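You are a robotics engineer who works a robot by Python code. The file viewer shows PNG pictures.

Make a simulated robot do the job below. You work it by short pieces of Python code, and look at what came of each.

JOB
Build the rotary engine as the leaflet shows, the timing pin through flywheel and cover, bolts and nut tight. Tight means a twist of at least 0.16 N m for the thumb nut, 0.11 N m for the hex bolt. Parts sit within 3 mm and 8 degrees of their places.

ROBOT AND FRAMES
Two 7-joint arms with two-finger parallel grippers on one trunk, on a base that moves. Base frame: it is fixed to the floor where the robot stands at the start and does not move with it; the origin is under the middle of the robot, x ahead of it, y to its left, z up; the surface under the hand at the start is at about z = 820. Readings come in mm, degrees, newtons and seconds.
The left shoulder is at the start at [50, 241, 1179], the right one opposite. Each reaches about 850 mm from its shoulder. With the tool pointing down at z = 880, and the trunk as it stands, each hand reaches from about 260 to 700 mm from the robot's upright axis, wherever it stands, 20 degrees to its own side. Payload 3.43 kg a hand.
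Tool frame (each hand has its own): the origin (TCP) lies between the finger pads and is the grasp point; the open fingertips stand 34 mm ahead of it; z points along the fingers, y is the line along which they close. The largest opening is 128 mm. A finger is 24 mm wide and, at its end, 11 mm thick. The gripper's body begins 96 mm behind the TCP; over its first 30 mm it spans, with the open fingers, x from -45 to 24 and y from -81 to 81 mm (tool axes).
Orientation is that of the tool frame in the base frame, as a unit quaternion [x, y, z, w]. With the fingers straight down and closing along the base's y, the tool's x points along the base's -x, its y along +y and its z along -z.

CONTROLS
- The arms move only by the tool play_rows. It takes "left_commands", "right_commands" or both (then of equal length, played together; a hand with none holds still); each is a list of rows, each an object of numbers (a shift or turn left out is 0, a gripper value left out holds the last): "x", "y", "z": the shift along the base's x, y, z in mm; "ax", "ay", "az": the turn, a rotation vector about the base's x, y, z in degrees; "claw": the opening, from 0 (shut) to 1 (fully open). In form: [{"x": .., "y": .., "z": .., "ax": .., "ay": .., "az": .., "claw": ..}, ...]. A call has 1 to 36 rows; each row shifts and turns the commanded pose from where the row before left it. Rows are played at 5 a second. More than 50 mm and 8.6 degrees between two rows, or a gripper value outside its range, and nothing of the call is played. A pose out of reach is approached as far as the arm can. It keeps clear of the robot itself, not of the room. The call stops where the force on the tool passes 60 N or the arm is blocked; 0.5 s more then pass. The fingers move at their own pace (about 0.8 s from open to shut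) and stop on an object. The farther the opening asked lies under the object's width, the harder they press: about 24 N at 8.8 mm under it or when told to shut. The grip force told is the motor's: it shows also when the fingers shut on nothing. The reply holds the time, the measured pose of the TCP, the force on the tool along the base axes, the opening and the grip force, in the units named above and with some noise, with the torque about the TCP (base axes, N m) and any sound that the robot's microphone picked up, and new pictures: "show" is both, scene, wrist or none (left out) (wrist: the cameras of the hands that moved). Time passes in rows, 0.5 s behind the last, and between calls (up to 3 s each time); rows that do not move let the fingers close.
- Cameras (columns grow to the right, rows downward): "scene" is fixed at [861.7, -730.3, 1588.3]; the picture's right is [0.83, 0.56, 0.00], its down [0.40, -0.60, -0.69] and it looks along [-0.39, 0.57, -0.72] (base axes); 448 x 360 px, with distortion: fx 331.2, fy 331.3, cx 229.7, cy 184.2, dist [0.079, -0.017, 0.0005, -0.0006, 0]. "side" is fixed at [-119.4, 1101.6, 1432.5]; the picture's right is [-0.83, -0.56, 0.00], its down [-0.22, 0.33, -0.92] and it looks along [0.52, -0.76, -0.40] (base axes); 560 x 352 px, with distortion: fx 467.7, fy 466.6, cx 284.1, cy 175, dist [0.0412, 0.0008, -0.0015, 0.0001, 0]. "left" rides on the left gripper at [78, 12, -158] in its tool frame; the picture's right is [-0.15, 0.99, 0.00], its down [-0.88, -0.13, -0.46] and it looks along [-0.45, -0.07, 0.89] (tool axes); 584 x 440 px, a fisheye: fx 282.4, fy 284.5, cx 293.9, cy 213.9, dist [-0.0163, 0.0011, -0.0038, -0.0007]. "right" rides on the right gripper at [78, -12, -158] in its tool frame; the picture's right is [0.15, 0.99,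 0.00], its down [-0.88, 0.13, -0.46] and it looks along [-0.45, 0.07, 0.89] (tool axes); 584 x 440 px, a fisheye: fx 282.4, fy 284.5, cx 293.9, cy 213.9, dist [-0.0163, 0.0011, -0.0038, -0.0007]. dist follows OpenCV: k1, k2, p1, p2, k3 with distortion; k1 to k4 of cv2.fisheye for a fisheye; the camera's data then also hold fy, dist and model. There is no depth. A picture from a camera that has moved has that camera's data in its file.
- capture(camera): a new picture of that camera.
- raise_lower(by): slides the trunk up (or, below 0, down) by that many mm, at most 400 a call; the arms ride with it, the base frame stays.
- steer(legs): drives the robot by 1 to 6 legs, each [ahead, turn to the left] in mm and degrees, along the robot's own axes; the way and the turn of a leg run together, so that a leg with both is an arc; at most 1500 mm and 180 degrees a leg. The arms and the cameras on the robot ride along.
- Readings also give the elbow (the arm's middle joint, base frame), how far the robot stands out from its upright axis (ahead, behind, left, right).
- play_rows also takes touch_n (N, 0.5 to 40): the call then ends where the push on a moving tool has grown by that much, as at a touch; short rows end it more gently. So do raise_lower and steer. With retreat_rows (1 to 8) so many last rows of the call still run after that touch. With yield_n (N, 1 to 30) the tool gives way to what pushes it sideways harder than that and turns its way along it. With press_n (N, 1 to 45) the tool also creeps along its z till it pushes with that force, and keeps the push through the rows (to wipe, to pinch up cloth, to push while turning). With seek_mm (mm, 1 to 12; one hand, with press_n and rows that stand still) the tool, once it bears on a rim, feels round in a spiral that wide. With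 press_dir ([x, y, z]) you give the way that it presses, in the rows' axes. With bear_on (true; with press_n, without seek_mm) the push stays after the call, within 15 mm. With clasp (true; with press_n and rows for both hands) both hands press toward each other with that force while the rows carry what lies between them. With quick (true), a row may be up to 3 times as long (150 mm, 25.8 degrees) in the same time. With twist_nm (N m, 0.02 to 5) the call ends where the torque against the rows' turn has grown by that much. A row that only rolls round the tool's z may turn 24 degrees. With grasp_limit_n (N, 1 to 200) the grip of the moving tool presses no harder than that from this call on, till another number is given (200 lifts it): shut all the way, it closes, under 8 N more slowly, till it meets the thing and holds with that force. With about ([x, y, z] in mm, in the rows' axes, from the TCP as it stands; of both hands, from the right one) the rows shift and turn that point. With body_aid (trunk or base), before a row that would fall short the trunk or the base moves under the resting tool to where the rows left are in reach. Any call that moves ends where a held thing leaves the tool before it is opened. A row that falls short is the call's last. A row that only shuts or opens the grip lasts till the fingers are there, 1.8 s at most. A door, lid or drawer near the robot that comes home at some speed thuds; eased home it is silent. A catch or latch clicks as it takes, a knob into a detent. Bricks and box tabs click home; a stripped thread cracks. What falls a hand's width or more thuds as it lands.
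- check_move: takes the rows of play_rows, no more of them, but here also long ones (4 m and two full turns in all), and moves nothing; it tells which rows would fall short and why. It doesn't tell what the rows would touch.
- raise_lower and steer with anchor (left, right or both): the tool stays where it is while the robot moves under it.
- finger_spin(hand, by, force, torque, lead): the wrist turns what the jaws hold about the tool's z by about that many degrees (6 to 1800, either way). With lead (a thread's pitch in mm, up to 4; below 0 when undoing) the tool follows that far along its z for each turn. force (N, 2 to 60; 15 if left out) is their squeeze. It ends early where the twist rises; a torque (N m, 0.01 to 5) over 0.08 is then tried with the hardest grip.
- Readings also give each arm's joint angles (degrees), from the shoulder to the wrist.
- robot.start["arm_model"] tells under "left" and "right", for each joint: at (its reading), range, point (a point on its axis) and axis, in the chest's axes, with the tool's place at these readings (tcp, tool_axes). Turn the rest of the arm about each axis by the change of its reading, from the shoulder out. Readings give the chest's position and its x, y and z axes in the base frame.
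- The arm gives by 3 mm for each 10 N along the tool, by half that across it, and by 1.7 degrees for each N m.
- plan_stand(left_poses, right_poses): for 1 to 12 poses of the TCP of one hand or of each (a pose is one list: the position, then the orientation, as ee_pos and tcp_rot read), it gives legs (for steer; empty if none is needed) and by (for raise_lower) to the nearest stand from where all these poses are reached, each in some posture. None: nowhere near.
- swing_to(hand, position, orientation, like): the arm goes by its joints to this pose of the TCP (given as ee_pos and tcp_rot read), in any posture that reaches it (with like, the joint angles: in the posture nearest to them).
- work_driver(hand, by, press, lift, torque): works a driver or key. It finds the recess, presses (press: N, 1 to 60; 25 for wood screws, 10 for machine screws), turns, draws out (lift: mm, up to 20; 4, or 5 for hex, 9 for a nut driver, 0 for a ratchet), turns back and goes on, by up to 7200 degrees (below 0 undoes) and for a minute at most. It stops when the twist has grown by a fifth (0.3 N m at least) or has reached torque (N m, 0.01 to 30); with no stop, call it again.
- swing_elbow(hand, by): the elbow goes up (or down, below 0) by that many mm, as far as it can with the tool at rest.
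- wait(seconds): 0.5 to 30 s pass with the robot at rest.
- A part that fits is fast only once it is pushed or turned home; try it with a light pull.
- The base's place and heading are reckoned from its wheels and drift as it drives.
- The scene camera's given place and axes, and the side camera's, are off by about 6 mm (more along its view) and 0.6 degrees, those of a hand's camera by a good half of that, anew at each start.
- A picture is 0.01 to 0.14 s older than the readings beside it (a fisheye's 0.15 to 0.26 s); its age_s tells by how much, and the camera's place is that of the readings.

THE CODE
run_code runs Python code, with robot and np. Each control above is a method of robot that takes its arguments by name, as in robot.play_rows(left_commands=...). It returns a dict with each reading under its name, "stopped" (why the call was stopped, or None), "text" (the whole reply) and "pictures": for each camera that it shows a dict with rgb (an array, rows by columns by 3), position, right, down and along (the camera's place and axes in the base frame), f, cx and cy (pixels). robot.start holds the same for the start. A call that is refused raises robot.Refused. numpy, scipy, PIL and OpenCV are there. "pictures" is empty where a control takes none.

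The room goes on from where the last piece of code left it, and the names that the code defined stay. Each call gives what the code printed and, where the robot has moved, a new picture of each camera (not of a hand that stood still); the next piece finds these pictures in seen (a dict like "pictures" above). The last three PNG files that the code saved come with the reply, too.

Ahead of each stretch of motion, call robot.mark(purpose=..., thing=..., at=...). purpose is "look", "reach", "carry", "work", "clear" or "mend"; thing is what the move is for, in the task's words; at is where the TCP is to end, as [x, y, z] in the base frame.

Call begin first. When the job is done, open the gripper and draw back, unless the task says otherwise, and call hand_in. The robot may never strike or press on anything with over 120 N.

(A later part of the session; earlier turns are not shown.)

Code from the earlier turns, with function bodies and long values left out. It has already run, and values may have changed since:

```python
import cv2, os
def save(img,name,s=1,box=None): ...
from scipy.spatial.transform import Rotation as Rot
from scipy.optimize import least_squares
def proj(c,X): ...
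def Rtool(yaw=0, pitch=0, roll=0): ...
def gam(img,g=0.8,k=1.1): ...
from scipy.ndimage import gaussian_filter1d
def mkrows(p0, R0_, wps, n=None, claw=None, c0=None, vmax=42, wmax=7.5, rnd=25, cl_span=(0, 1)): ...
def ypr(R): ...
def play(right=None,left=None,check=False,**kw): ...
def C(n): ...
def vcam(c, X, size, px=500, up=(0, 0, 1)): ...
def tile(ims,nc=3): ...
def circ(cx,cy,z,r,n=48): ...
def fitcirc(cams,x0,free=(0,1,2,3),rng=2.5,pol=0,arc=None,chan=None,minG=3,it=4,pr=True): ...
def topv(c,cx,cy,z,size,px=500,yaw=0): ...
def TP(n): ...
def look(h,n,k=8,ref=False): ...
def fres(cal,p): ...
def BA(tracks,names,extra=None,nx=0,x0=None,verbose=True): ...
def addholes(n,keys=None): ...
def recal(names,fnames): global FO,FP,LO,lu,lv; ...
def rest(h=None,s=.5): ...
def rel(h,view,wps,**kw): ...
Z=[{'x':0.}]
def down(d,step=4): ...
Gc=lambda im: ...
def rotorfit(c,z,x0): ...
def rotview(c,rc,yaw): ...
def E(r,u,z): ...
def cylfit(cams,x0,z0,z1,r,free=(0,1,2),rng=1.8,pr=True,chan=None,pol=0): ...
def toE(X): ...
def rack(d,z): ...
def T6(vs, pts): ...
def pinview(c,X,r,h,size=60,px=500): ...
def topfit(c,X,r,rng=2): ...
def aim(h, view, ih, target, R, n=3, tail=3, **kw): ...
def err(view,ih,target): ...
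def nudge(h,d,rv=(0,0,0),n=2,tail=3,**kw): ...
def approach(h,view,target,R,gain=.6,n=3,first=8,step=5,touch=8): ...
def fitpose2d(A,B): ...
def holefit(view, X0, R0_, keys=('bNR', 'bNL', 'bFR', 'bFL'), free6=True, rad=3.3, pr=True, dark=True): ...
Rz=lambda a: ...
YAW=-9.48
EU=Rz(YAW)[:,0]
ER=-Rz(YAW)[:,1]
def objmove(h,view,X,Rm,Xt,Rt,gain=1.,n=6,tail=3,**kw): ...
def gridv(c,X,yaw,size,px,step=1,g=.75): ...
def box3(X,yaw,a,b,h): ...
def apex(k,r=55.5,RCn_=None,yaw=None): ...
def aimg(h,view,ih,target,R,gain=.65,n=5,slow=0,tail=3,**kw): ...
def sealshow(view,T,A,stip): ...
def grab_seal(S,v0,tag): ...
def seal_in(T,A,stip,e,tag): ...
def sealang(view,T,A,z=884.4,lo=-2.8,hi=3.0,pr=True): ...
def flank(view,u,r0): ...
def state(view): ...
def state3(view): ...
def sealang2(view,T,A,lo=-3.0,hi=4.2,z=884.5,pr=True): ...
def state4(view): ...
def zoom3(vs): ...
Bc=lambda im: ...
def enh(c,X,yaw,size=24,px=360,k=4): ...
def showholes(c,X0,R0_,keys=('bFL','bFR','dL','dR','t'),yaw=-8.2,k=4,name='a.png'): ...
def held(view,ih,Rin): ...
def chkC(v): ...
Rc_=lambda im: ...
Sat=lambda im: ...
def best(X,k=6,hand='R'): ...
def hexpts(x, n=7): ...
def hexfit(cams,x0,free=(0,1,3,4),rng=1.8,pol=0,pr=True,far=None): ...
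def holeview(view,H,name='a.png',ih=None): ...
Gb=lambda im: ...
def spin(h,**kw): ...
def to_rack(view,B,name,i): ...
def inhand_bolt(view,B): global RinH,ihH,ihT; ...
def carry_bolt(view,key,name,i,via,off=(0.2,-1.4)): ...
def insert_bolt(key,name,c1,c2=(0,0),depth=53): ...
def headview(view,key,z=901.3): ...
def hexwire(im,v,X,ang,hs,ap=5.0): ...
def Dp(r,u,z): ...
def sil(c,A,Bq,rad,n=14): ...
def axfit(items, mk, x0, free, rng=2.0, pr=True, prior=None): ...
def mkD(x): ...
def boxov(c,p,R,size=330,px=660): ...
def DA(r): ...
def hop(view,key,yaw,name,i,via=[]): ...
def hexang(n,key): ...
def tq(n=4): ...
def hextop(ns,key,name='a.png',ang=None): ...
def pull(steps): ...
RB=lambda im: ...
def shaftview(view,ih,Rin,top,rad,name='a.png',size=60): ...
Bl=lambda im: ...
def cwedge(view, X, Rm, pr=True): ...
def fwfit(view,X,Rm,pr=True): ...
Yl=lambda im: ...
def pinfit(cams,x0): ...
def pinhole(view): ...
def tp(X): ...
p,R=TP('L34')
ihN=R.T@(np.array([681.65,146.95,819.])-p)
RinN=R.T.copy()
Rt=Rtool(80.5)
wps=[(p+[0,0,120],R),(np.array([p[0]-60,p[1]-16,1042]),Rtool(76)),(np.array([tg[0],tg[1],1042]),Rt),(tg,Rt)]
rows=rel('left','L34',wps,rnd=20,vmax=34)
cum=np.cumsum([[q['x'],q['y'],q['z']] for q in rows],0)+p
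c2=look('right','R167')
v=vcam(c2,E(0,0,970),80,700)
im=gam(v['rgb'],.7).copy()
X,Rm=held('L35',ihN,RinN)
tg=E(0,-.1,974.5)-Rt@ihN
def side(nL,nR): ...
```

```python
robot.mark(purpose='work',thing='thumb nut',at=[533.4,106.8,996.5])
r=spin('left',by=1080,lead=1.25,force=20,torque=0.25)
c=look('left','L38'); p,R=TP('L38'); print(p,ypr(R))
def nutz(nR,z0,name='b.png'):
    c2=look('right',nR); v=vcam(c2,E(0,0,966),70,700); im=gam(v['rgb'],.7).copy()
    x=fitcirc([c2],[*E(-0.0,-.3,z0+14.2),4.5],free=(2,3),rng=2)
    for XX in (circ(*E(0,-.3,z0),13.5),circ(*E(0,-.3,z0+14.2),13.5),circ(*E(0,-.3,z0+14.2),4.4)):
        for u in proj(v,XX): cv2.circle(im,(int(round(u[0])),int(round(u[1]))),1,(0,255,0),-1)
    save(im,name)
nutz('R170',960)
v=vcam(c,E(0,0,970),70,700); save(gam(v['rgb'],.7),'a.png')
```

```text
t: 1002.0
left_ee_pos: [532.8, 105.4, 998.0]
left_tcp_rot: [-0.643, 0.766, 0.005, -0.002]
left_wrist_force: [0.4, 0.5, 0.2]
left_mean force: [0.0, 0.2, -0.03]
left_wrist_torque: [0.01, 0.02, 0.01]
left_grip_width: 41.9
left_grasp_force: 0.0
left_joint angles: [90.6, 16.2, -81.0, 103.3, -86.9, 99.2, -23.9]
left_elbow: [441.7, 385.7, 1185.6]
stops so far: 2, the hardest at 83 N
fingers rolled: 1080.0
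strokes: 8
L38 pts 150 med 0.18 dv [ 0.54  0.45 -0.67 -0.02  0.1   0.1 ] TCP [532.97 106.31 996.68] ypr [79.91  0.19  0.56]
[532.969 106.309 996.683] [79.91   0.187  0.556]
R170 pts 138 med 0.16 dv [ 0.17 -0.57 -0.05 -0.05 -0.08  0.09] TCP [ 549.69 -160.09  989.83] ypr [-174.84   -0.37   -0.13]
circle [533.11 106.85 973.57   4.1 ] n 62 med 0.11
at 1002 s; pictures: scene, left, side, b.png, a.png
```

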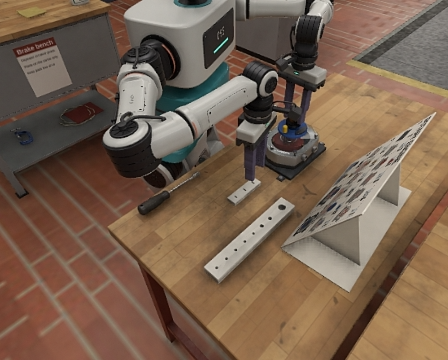

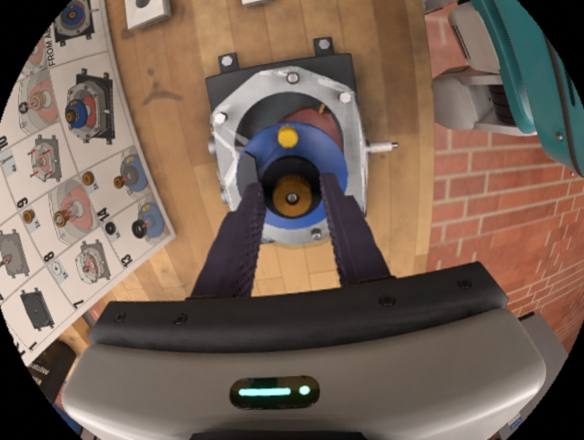

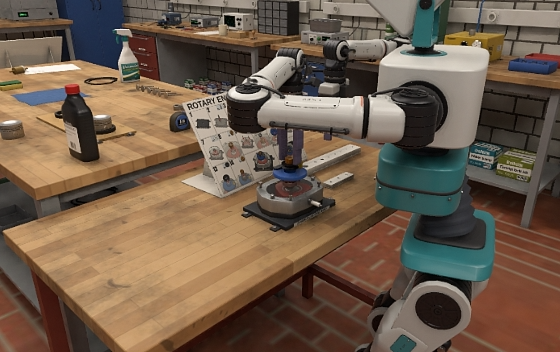

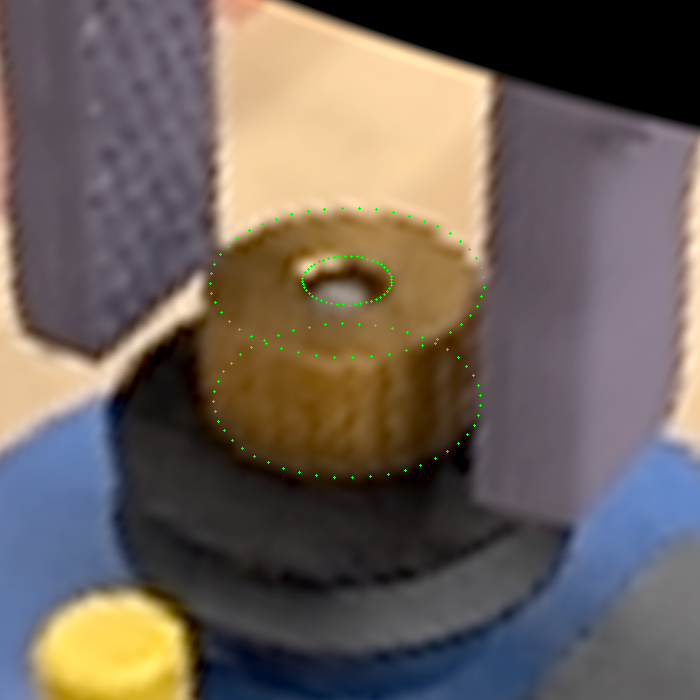

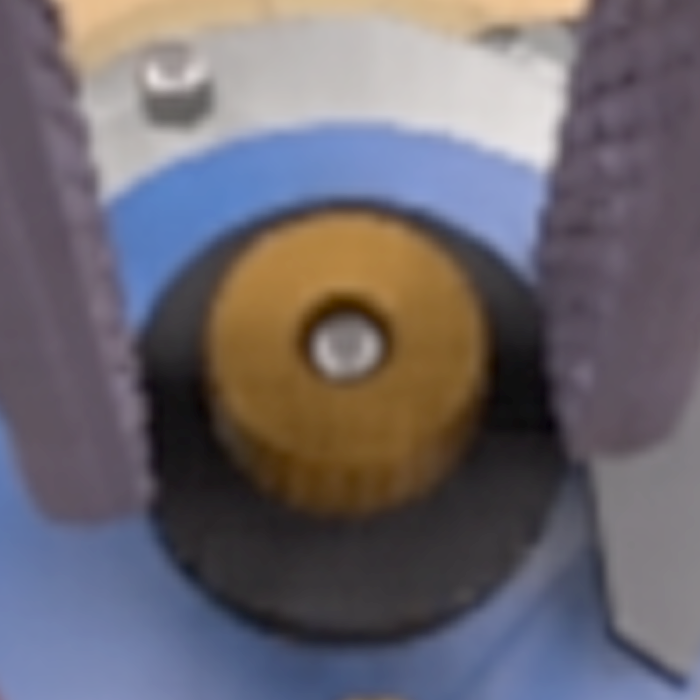

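```python
r=spin('left',by=720,lead=1.25,force=20,torque=0.25)
c=look('left','L39'); p,R=TP('L39'); print(p,ypr(R))
nutz('R171',958.3)
v=vcam(c,E(0,0,970),70,700); save(gam(v['rgb'],.7),'a.png')
print(r['text'])
```

```text
t: 1035.1
left_ee_pos: [533.5, 104.3, 995.2]
left_tcp_rot: [0.867, -0.499, -0.006, 0.002]
left_wrist_force: [0.4, 0.1, -0.4]
left_mean force: [0.12, 0.26, -0.16]
left_wrist_torque: [0.02, -0.01, 0.0]
left_grip_width: 41.7
left_grasp_force: 0.0
left_joint angles: [89.9, 16.1, -80.5, 103.2, -87.4, 99.6, 16.3]
left_elbow: [446.0, 389.2, 1184.4]
stops so far: 2, the hardest at 83 N
fingers rolled: 354.0
strokes: 5
stopped: the twist at the wrist rose to the torque asked for
L39 pts 178 med 0.17 dv [-0.34 -0.28 -0.79  0.    0.05  0.07] TCP [533.4  105.64 995.42] ypr [120.25   0.51   0.5 ]
[533.398 105.642 995.421] [120.253   0.512   0.497]
R171 pts 144 med 0.15 dv [ 0.21 -0.5  -0.21 -0.06 -0.06  0.1 ] TCP [ 549.7  -160.04  989.8 ] ypr [-174.83   -0.35   -0.12]
circle [533.11 106.85 970.89   3.32] n 68 med 0.2
t: 1035.1
left_ee_pos: [533.5, 104.3, 995.2]
left_tcp_rot: [0.867, -0.499, -0.006, 0.002]
left_wrist_force: [0.4, 0.1, -0.4]
left_mean force: [0.12, 0.26, -0.16]
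left_wrist_torque: [0.02, -0.01, 0.0]
left_grip_width: 41.7
left_grasp_force: 0.0
left_joint angles: [89.9, 16.1, -80.5, 103.2, -87.4, 99.6, 16.3]
left_elbow: [446.0, 389.2, 1184.4]
right_ee_pos: [551.3, -159.6, 989.1]
right_tcp_rot: [0.999, 0.045, 0.003, -0.001]
right_wrist_force: [0.0, 0.3, -0.4]
right_mean force: [-0.19, -0.01, 0.05]
right_wrist_torque: [0.02, -0.03, 0.0]
right_grip_width: 49.7
right_grasp_force: 0.1
right_joint angles: [95.0, 63.8, -85.9, 128.3, -83.2, 95.1, 71.0]
right_elbow: [458.0, -446.0, 1195.9]
trunk travel left (down, up): [-352.0, 49.0]
robot x, y, heading: [160.3, 17.2, 11.1]
stands out: [456.0, 280.0, 363.0, 571.0]
chest position: [158.3, 16.0, 1180.8]
chest axes: [[0.9809, 0.1945, 0.0], [-0.1945, 0.9809, 0.0], [0.0, 0.0, 1.0]]
stops so far: 2, the hardest at 83 N
fingers rolled: 354.0
strokes: 5
stopped: the twist at the wrist rose to the torque asked for
at 1035 s; pictures: scene, left, side, b.png, a.png
```

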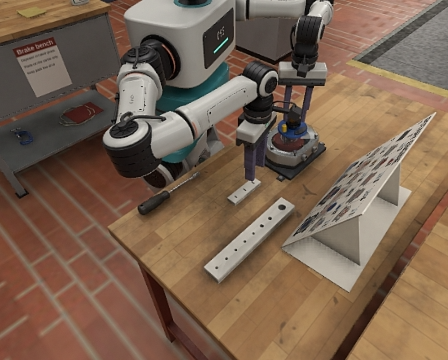

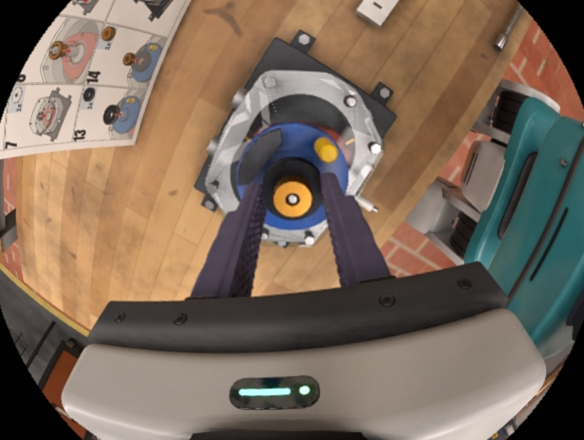

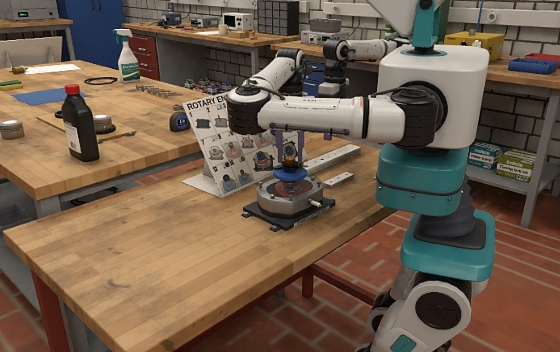

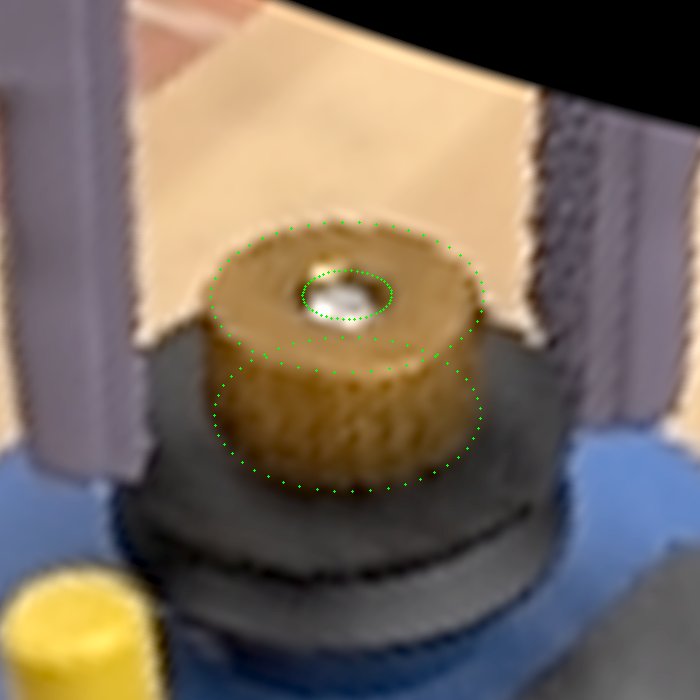

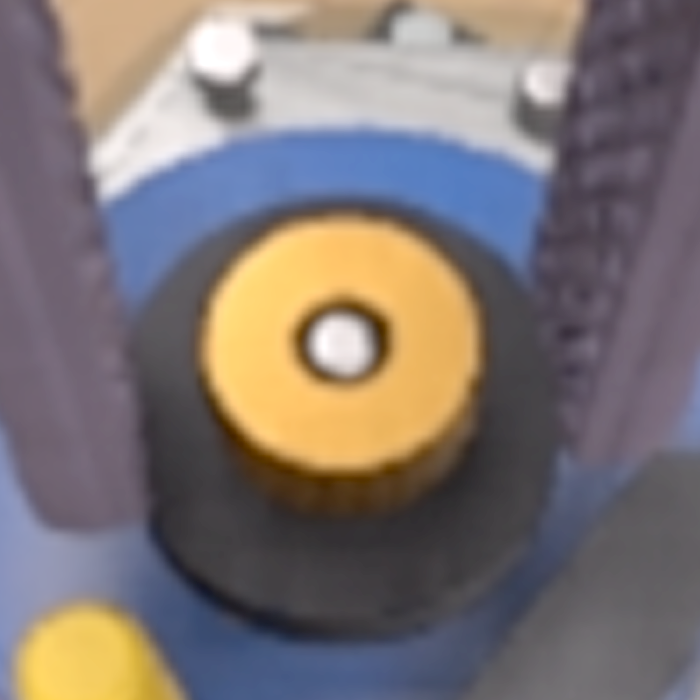

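```python
r=play(left=[dict(y=.5,claw=0.)]+Z*2)
y0=ypr(Rot.from_quat(r['left_tcp_rot']).as_matrix())[0]
r=play(left=[dict(az=-1.)]*14+Z*2,twist_nm=0.21)
print(y0-ypr(Rot.from_quat(r['left_tcp_rot']).as_matrix())[0], r['left_wrist_torque'])
print([l for l in r['text'].split('\n') if not l.startswith('right_')])
```

```text
t=1036.3 stopped=None
 left p=[534.  105.9 995.9] ypr=[120.2    0.47   0.44] F=[0.0, 0.4, 0.2] T=[0.0, -0.01, 0.03] w=26.3 gf=24.2 q=[ 90  16 -80 103 -87 100  16]
 left joints allow a turn about the tool's z of: [180.0, -200.0]
t=1038.5 stopped=stopped in row 5 (left hand): the torque grew by the amount asked; the commanded pose is now the measured one
 left p=[534.3 106.1 995.5] ypr=[116.52   0.7    0.58] F=[-1.3, 0.7, 0.3] T=[-0.01, 0.02, 0.07] w=26.3 gf=24.5 q=[ 90  16 -80 103 -87 100  12]
 left joints allow a turn about the tool's z of: [180.0, -160.0] | stopped in row 5 (left hand): the torque grew by the amount asked; the commanded pose is now the measured one
3.598613292448107 [-0.01, 0.02, 0.07]
['t: 1038.5', 'left_ee_pos: [535.0, 104.5, 995.2]', 'left_tcp_rot: [0.851, -0.525, -0.008, 0.002]', 'left_wrist_force: [-1.3, 0.7, 0.3]', 'left_wrist_torque: [-0.01, 0.02, 0.07]', 'left_grip_width: 26.3', 'left_grasp_force: 24.5', 'left_joint angles: [89.8, 15.9, -80.5, 102.7, -87.3, 99.7, 12.5]', 'left_elbow: [447.2, 384.9, 1182.6]', "left joints allow a turn about the tool's z of: [180.0, -160.0]", 'trunk travel left (down, up): [-352.0, 49.0]', 'robot x, y, heading: [160.4, 17.2, 11.1]', 'stands out: [457.0, 280.0, 361.0, 571.0]', 'chest position: [158.3, 16.1, 1180.8]', 'chest axes: [[0.9809, 0.1945, 0.0], [-0.1945, 0.9809, -0.0001], [-0.0001, 0.0001, 1.0]]', 'stops so far: 2, the hardest at 83 N', 'stopped in row 5 (left hand): the torque grew by the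 amount asked; the commanded pose is now the measured one']
at 1039 s; pictures: scene, left, side
```

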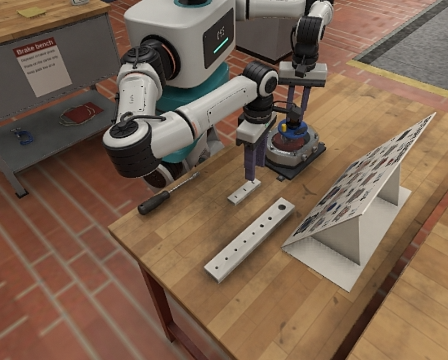

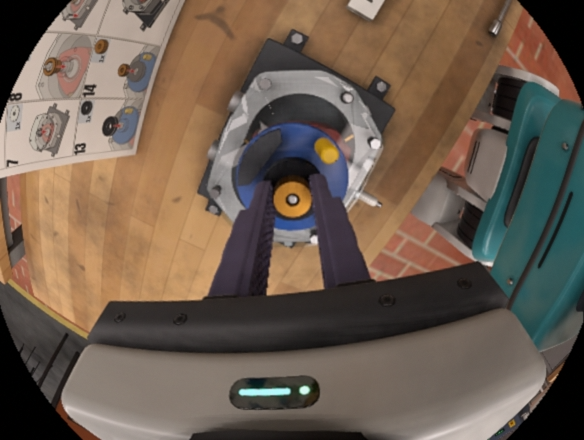

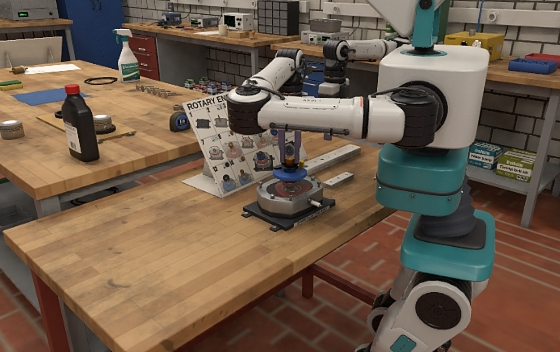

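```python
c=look('left','L40'); p,R=TP('L40')
end=np.array([p[0]-10,p[1]+130,1075.])
robot.mark(purpose='clear',thing='thumb nut',at=[float(v) for v in end])
rows=[dict(claw=44/128)]+mkrows(p,R,[(p+[0,0,55],R),(end,R)],rnd=20,claw=60,c0=44,vmax=32)
r=play(left=rows+Z*3,check=True)
c=look('left','L41'); c2=look('right','R172')
save(tile([gam(vcam(c,E(0,0,920),210,700)['rgb'],.7),gam(vcam(c2,E(0,0,915),210,700)['rgb'],.7)],2),'a.png')
```

```text
L40 pts 183 med 0.2 dv [ 0.13 -0.51 -0.4   0.    0.04  0.09] TCP [534.15 105.53 995.08] ypr [116.61   0.72   0.61]
t=1041.3 stopped=None
 left p=[ 522.7  234.3 1075.5] ypr=[116.45   0.91   0.41] F=[0.0, -0.4, 0.0] T=[0.03, 0.01, 0.03] w=59.9 gf=0.0 q=[105  38 -83 108 -73 102  -2]
 left joints allow a turn about the tool's z of: [170.0, -180.0]
L41 pts 144 med 0.15 dv [-0.01  0.42  0.26 -0.08  0.03  0.09] TCP [ 522.51  234.48 1075.64] ypr [116.54   0.85   0.47]
R172 pts 142 med 0.15 dv [ 0.36 -0.54 -0.14 -0.05 -0.06  0.09] TCP [ 549.72 -160.07  989.78] ypr [-174.84   -0.34   -0.12]
at 1041 s; pictures: scene, left, side, a.png
```

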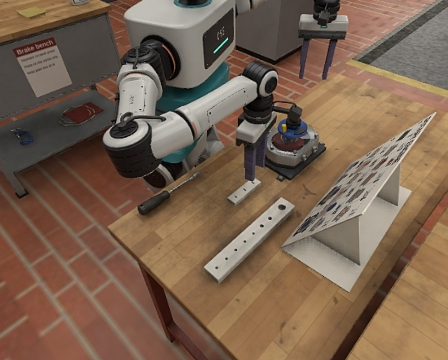

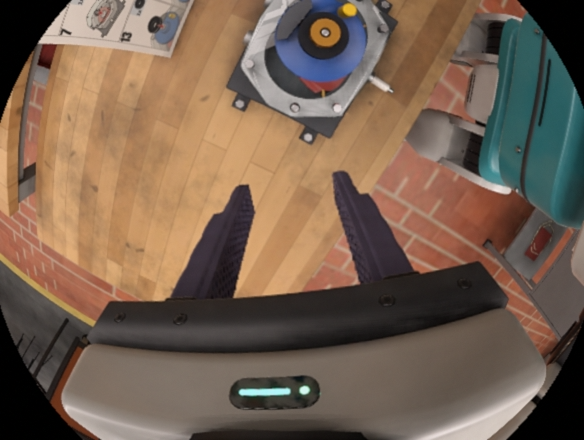

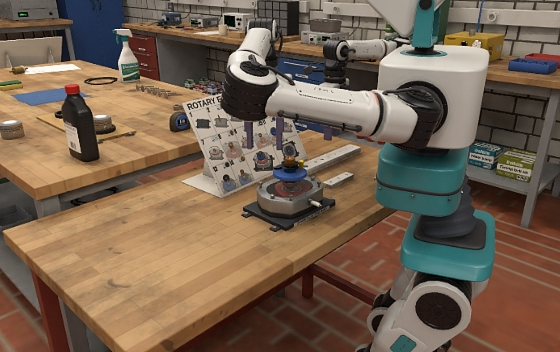

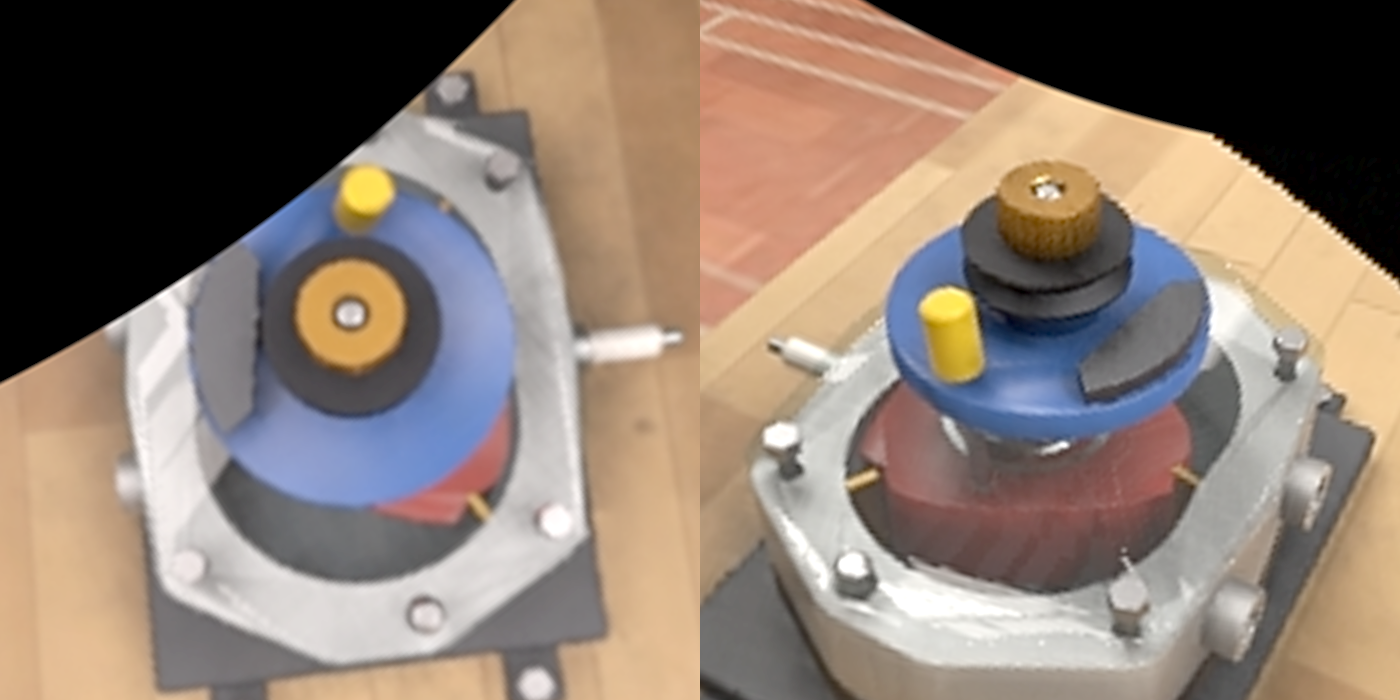

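```python
a=gam(vcam(C('R164'),E(20,0,915),170,700)['rgb'],.7); b=gam(vcam(C('R172'),E(20,0,915),170,700)['rgb'],.7)
save(tile([a,b],2),'a.png')
x=fitcirc([C('L39'),C('L40'),C('L41'),C('R172')],[*E(38,0,955.4),6.8],free=(0,1,2,3),chan=Yl); print(toE(x))
x=fitcirc([C('L29'),C('L31'),C('R164')],[*E(38,0,955.4),6.8],free=(0,1,2,3),chan=Yl); print(toE(x))
s0=robot.start['pictures']; 
s1=robot.capture(camera='scene')['pictures']['scene']['rgb']; d1=robot.capture(camera='side')['pictures']['side']['rgb']
save(tile([s0['scene']['rgb'],s1],2),'b.png',1.6)
save(tile([s0['side']['rgb'],d1],2),'c.png',1.3)
```

```text
circle [525.52  68.73 954.3    6.51] n 52 med 0.23
[38.854 -1.513]
circle [526.8   68.45 954.6    6.9 ] n 176 med 0.18
[38.914 -0.208]
at 1041 s; pictures: a.png, b.png, c.png
```

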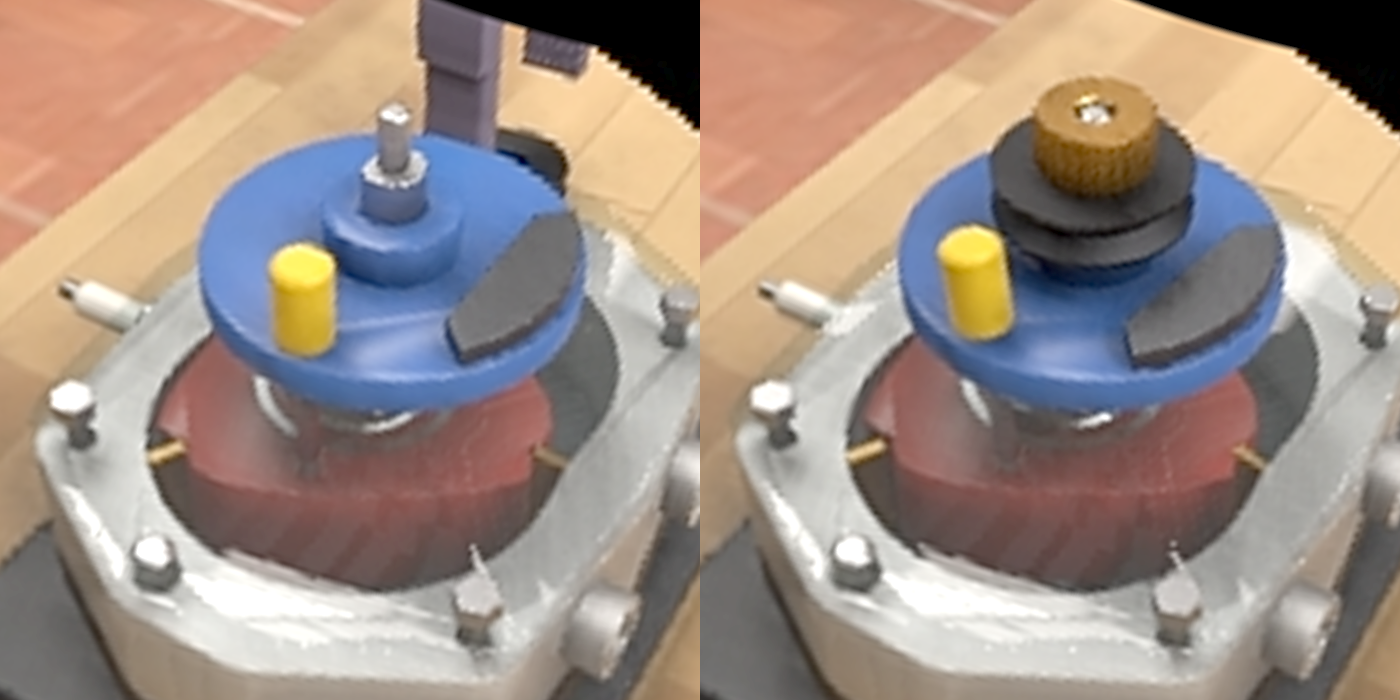

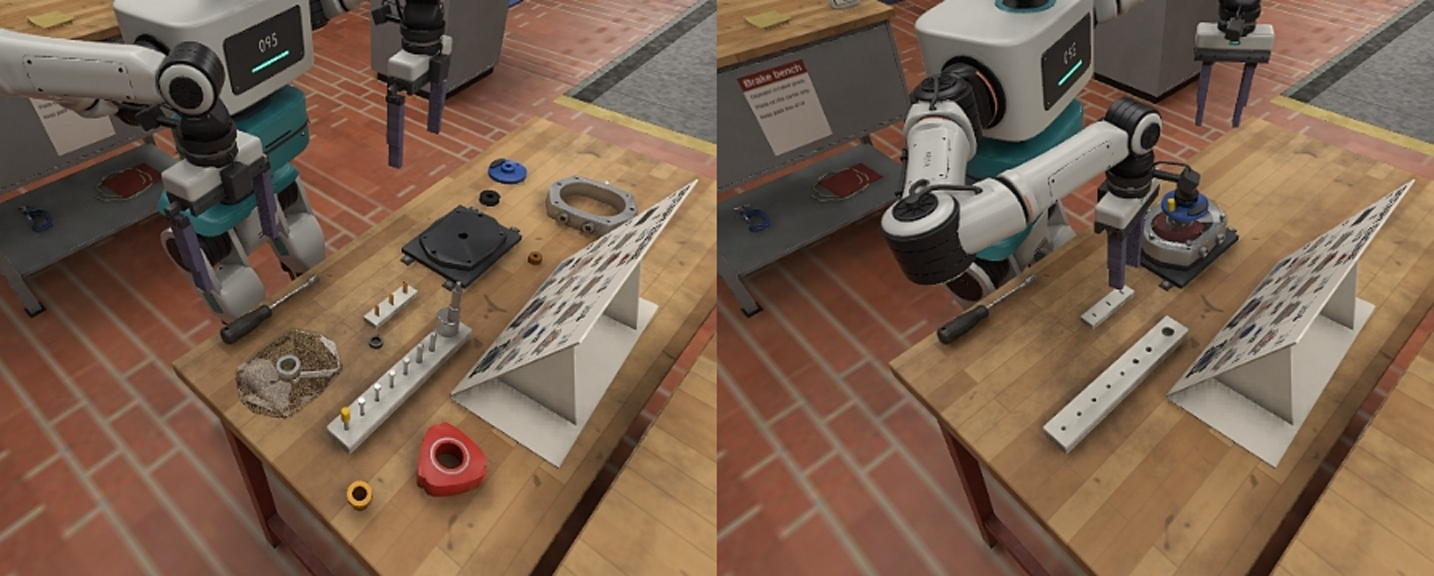

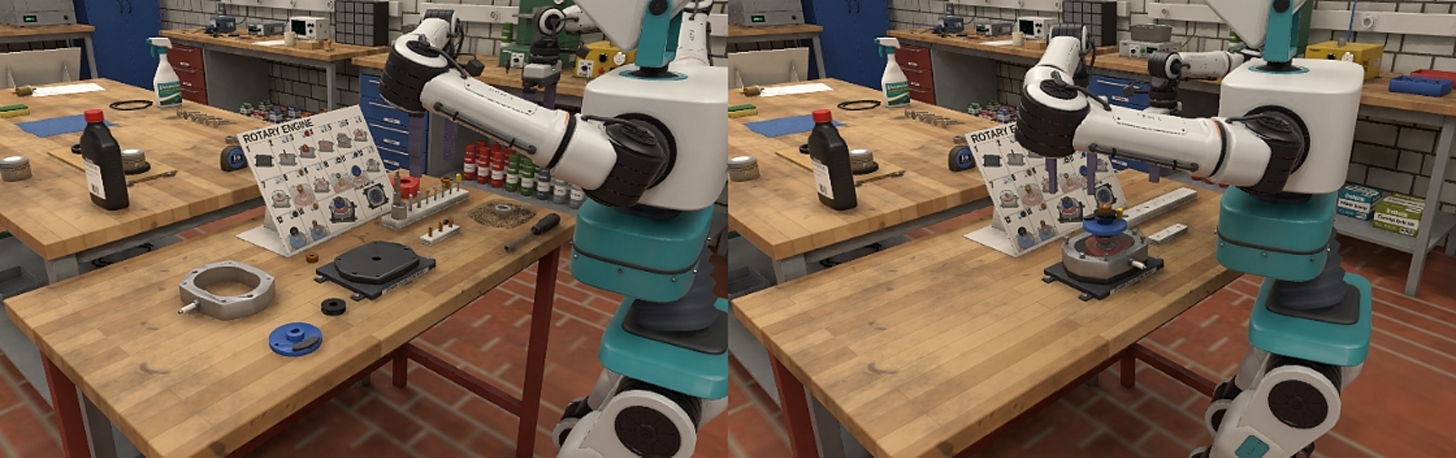

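```python
ims=[]
for n in ['L31','L37','L38','L39','L41']:
    im=gam(topv(C(n),*E(0,0,0)[:2],954.6,130,520,yaw=YAW),.7).copy(); cv2.putText(im,n,(5,18),0,.6,(255,0,0),1)
    cv2.circle(im,(int(259.5+38*4),260),28,(0,255,0),1); cv2.line(im,(0,260),(520,260),(0,255,0),1); ims.append(im)
save(tile(ims,3),'a.png')
ims=[]
for n in ['L31','L37','L38','L39','L41','R164','R172']:
    im=gam(topv(C(n),*E(0,0,0)[:2],939,130,520,yaw=YAW),.7).copy(); cv2.putText(im,n,(5,18),0,.6,(255,0,0),1)
    cv2.line(im,(0,260),(520,260),(0,255,0),1); cv2.line(im,(260,0),(260,520),(0,255,0),1); ims.append(im)
save(tile([ims[i] for i in (0,3,4,5,6)],3),'b.png')
for ns in (['L39','L40','L41','R172'],['L41','R172'],['L38','R170']):
    for u0 in (-8,):
        x=fitcirc([C(n) for n in ns],[*E(38,u0 if 'L38' not in ns else -1,954.6),6.9],free=(0,1,2),chan=Yl,rng=4); print(ns,toE(x))
```

```text
circle [518.04  70.98 954.54   6.9 ] n 204 med 0.23
['L39', 'L40', 'L41', 'R172'] [37.864 -9.265]
circle [518.05  71.15 954.75   6.9 ] n 129 med 0.12
['L41', 'R172'] [37.695 -9.275]
circle [523.46  68.82 954.38   6.9 ] n 118 med 0.13
['L38', 'R170'] [39.103 -3.555]
at 1041 s; pictures: a.png, b.png
```

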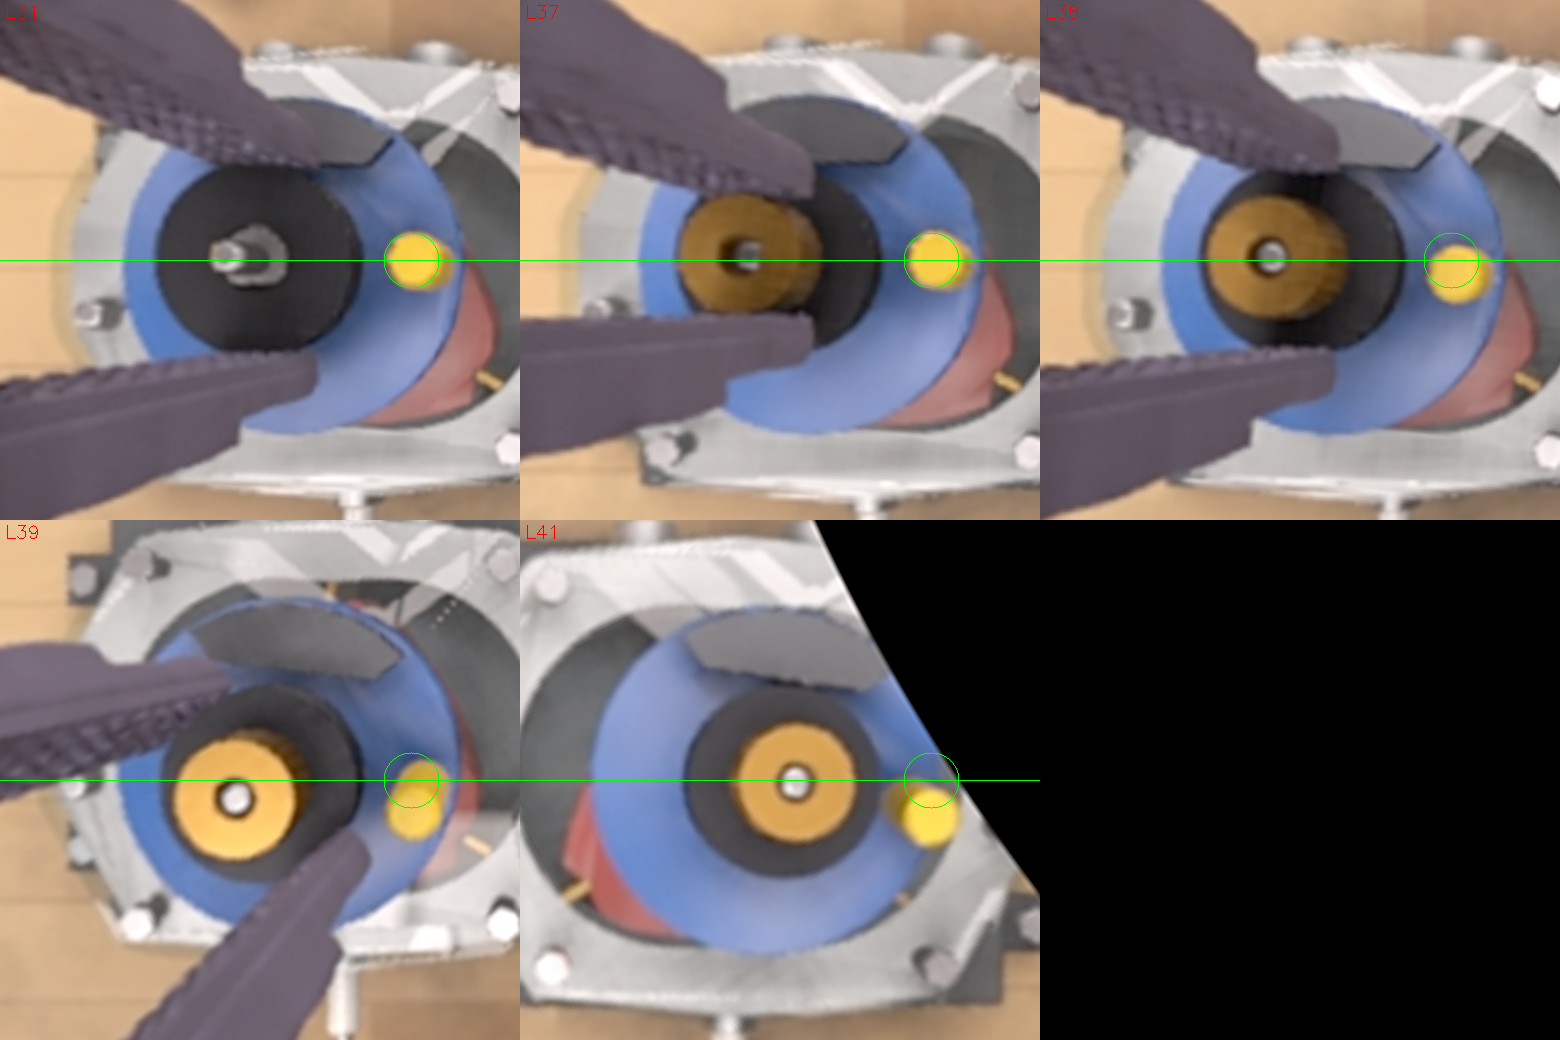

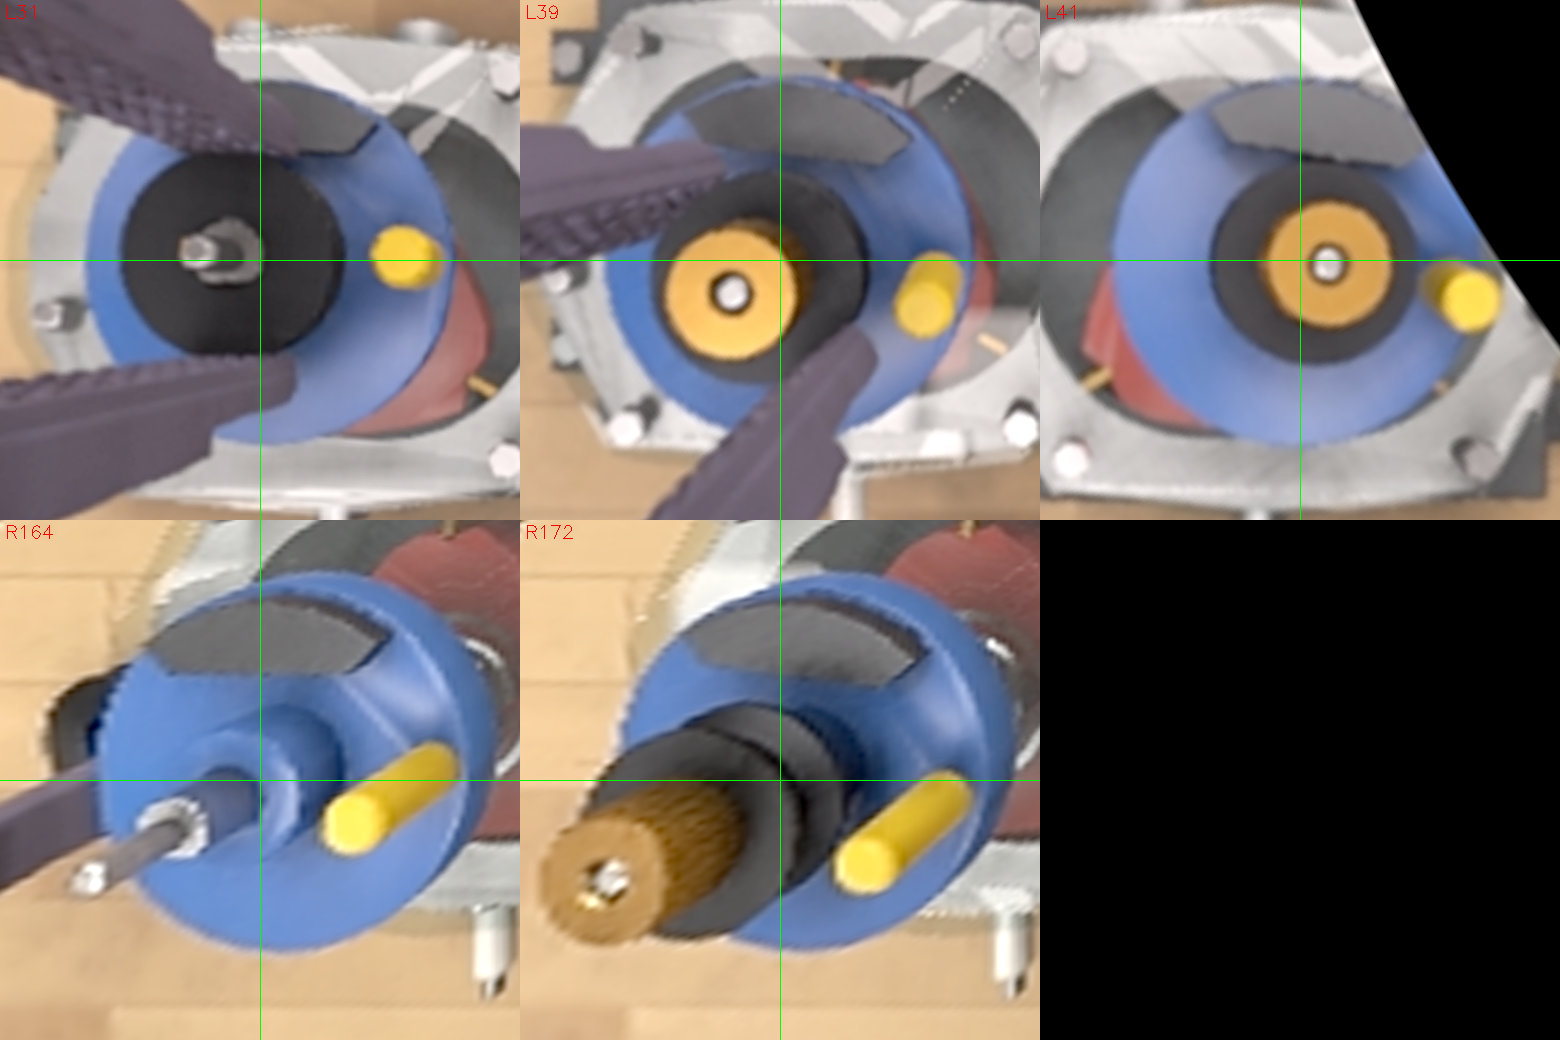

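```python
def cwedge(n,a0):
    # straight inner edge of the counterweight, z=939; returns clockwise angle and distance from the axis
    c=C(n); a,d=a0,27.0
    for it in range(4):
        t=np.linspace(-17,17,35); ca,sa=np.cos(np.radians(a)),np.sin(np.radians(a))
        N=sa*ER+ca*EU; T=ca*ER-sa*EU
        X=E(0,0,939)+d*N+t[:,None]*T
        s=np.linspace(-4,4,81); P=X[:,None]+s[None,:,None]*N
        uv=proj(c,P).astype(np.float32); im=cv2.remap(c['rgb'].astype(np.float32),uv[...,0],uv[...,1],cv2.INTER_CUBIC)
        g=gaussian_filter1d((im[...,2]-im[...,0])/(im.sum(-1)+1),4,axis=1,order=1); k=np.argmin(g[:,8:-8],1)+8
        f=least_squares(lambda q:q[0]+q[1]*t-s[k],[0,0],loss='cauchy',f_scale=.2).x
        d+=f[0]; a-=np.degrees(f[1])
    return round(a,2),round(d,2),np.median(np.abs(f[0]+f[1]*t-s[k])).round(2)
for n,a0 in (('R164',0),('R172',8),('L39',8),('L40',8),('L41',8)): print(n,cwedge(n,a0))
xf=fitcirc([C(n) for n in ('L39','L41','R172')],[*E(0,0,934.2),47],free=(0,1,3),chan=Bl,arc=(-1,0))
p,R=TP('L41'); Rw=Rtool(114)
robot.mark(purpose='mend',thing='flywheel',at=[533.4,106.8,959.5])
rows=rel('left','L41',[(E(0,0,1030),Rw),(E(0,0,980),Rw)],rnd=18,claw=114,cl_span=(0,.6),vmax=30)
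cum=np.cumsum([[q['x'],q['y'],q['z']] for q in rows],0)+p; print(cum.round(0),[round(q.get('claw',0)*128) for q in rows])
```

```text
R164 (np.float64(2.03), np.float64(26.65), np.float64(0.11))
R172 (np.float64(7.3), np.float64(26.1), np.float64(0.15))
L39 (np.float64(6.62), np.float64(26.34), np.float64(0.14))
L40 (np.float64(10.58), np.float64(26.85), np.float64(0.16))
L41 (np.float64(8.37), np.float64(26.14), np.float64(0.12))
circle [533.3  106.31 934.2   47.08] n 65 med 0.19
[[ 523.  228. 1073.]
 [ 525.  209. 1067.]
 [ 527.  184. 1058.]
 [ 529.  159. 1049.]
 [ 531.  134. 1040.]
 [ 533.  111. 1029.]
 [ 533.  107. 1006.]
 [ 533.  107.  986.]
 [ 533.  107.  980.]] [70, 80, 90, 100, 110, 114, 114, 114, 114]
at 1041 s; pictures: none, as the robot has not moved
```

```python
r=play(left=rows+Z*3,check=True)
c=look('left','L42'); p,R=TP('L42'); print(p,toE(p),ypr(R))
c2=look('right','R173')
save(tile([gam(topv(c,*E(0,0,0)[:2],939,170,700,yaw=YAW),.7),gam(vcam(c2,E(0,0,930),190,700)['rgb'],.7)],2),'a.png')
```

```text
t=1043.8 stopped=None
 left p=[533.6 106.9 979.1] ypr=[113.73  -0.05   0.19] F=[0.0, 0.1, -0.3] T=[-0.03, -0.01, 0.0] w=114.5 gf=0.1 q=[ 97  18 -91 104 -83  90   9]
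 left joints allow a turn about the tool's z of: [180.0, -160.0]
L42 pts 147 med 0.19 dv [ 0.3   0.3  -0.42 -0.02 -0.    0.09] TCP [533.78 107.14 978.66] ypr [113.82  -0.07   0.19]
[533.779 107.139 978.655] [-0.395  0.308] [113.821  -0.066   0.194]
R173 pts 144 med 0.16 dv [ 0.31 -0.57 -0.15 -0.05 -0.06  0.1 ] TCP [ 549.8  -160.1   989.86] ypr [-174.84   -0.35   -0.12]
at 1044 s; pictures: scene, left, side, a.png
```

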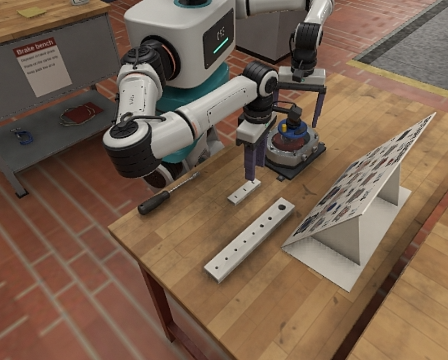

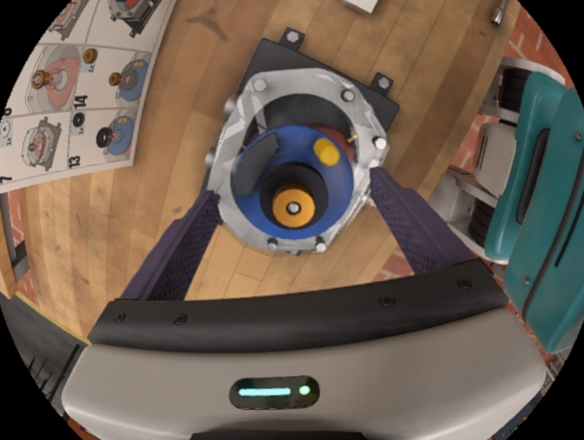

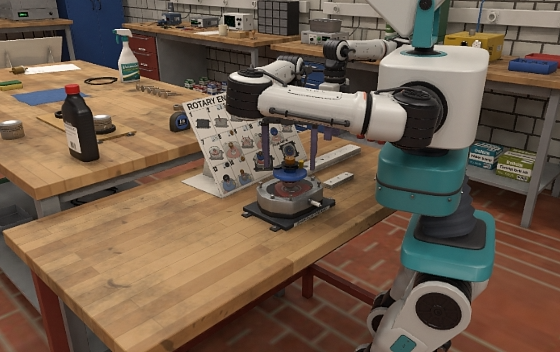

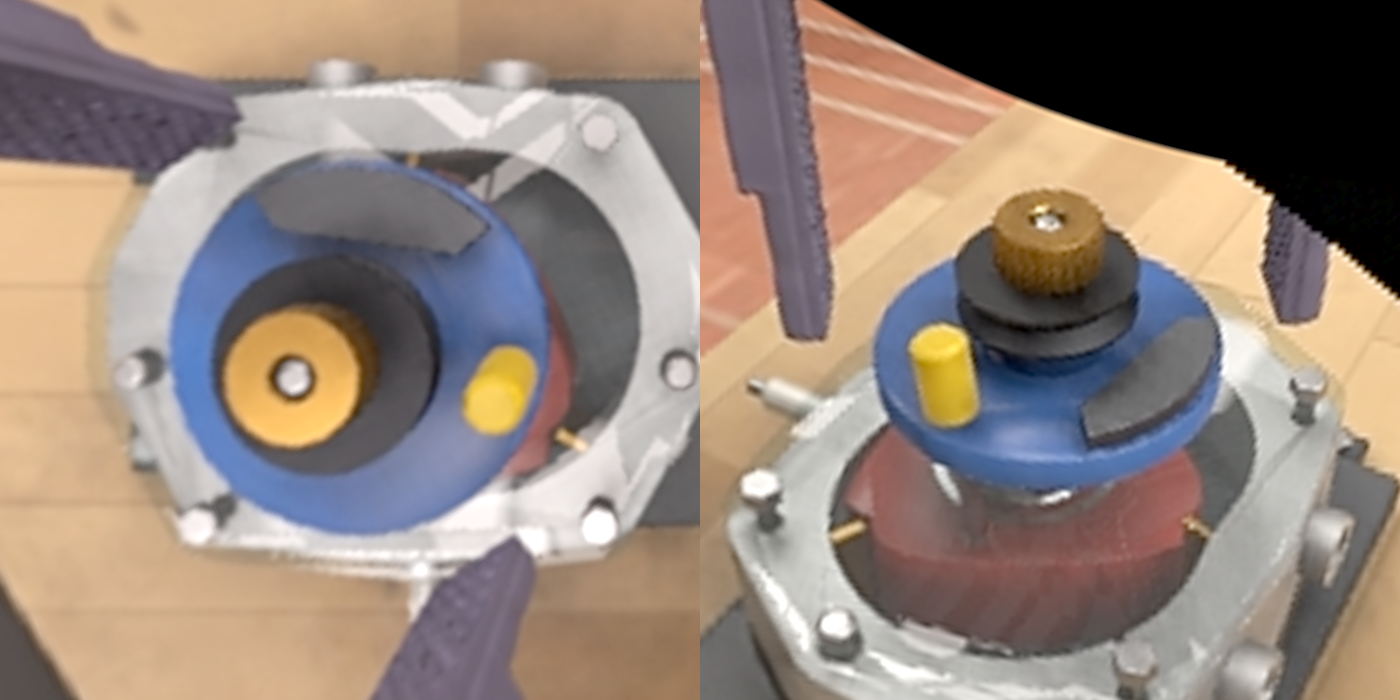

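```python
r=play(left=[dict(z=-7.,claw=110/128),dict(z=-7.,claw=106/128),dict(z=-6.,claw=104/128)]+Z,touch_n=8)
if not r['stopped']:
    r=play(left=[dict(claw=0.)]+Z*2)
    y0=ypr(Rot.from_quat(r['left_tcp_rot']).as_matrix())[0]
    r=play(left=[dict(az=8.5/6)]*6+Z*3,twist_nm=0.2)
    print('turned',ypr(Rot.from_quat(r['left_tcp_rot']).as_matrix())[0]-y0)
c=look('left','L43'); p,R=TP('L43'); print(p,toE(p),ypr(R))
c2=look('right','R174')
x=fitcirc([c,c2],[*E(38,-1,954.6),6.9],free=(0,1,2),chan=Yl,rng=4); print(toE(x))
save(tile([gam(topv(c,*E(0,0,0)[:2],939,170,700,yaw=YAW),.7),gam(vcam(c2,E(20,0,915),170,700)['rgb'],.7)],2),'a.png')
```

```text
t=1045.8 stopped=None
 left p=[533.7 109.  958.8] ypr=[113.81  -0.01   0.24] F=[0.2, 0.2, -0.1] T=[0.03, 0.02, 0.01] w=104.3 gf=0.0 q=[ 95  18 -92 104 -86  88   9]
 left joints allow a turn about the tool's z of: [180.0, -160.0]
t=1046.8 stopped=None
 left p=[533.7 107.4 959.6] ypr=[113.83  -0.03   0.39] F=[-2.1, -1.5, 0.9] T=[0.02, 0.03, -0.02] w=93.0 gf=23.9 q=[ 95  18 -92 104 -85  88   9]
 left joints allow a turn about the tool's z of: [180.0, -160.0]
t=1049.1 stopped=None
 left p=[534.3 106.6 958.9] ypr=[122.14   0.27   0.42] F=[-3.5, -0.2, -0.1] T=[-0.04, 0.12, -0.07] w=93.0 gf=24.6 q=[ 95  17 -92 104 -85  88  18]
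 left joints allow a turn about the tool's z of: [190.0, -150.0]
turned 8.274003055413829
L43 pts 156 med 0.2 dv [-0.54 -0.03 -0.47  0.   -0.01 -0.02] TCP [533.76 106.59 958.42] ypr [122.12   0.27   0.42]
[533.761 106.595 958.42 ] [0.145 0.38 ] [122.119   0.271   0.417]
R174 pts 137 med 0.15 dv [ 0.25 -0.52 -0.1  -0.05 -0.08  0.1 ] TCP [ 549.42 -160.05  989.96] ypr [-174.83   -0.38   -0.12]
circle [527.51  68.66 954.76   6.9 ] n 129 med 0.11
[38.59   0.462]
at 1049 s; pictures: scene, left, side, a.png
```

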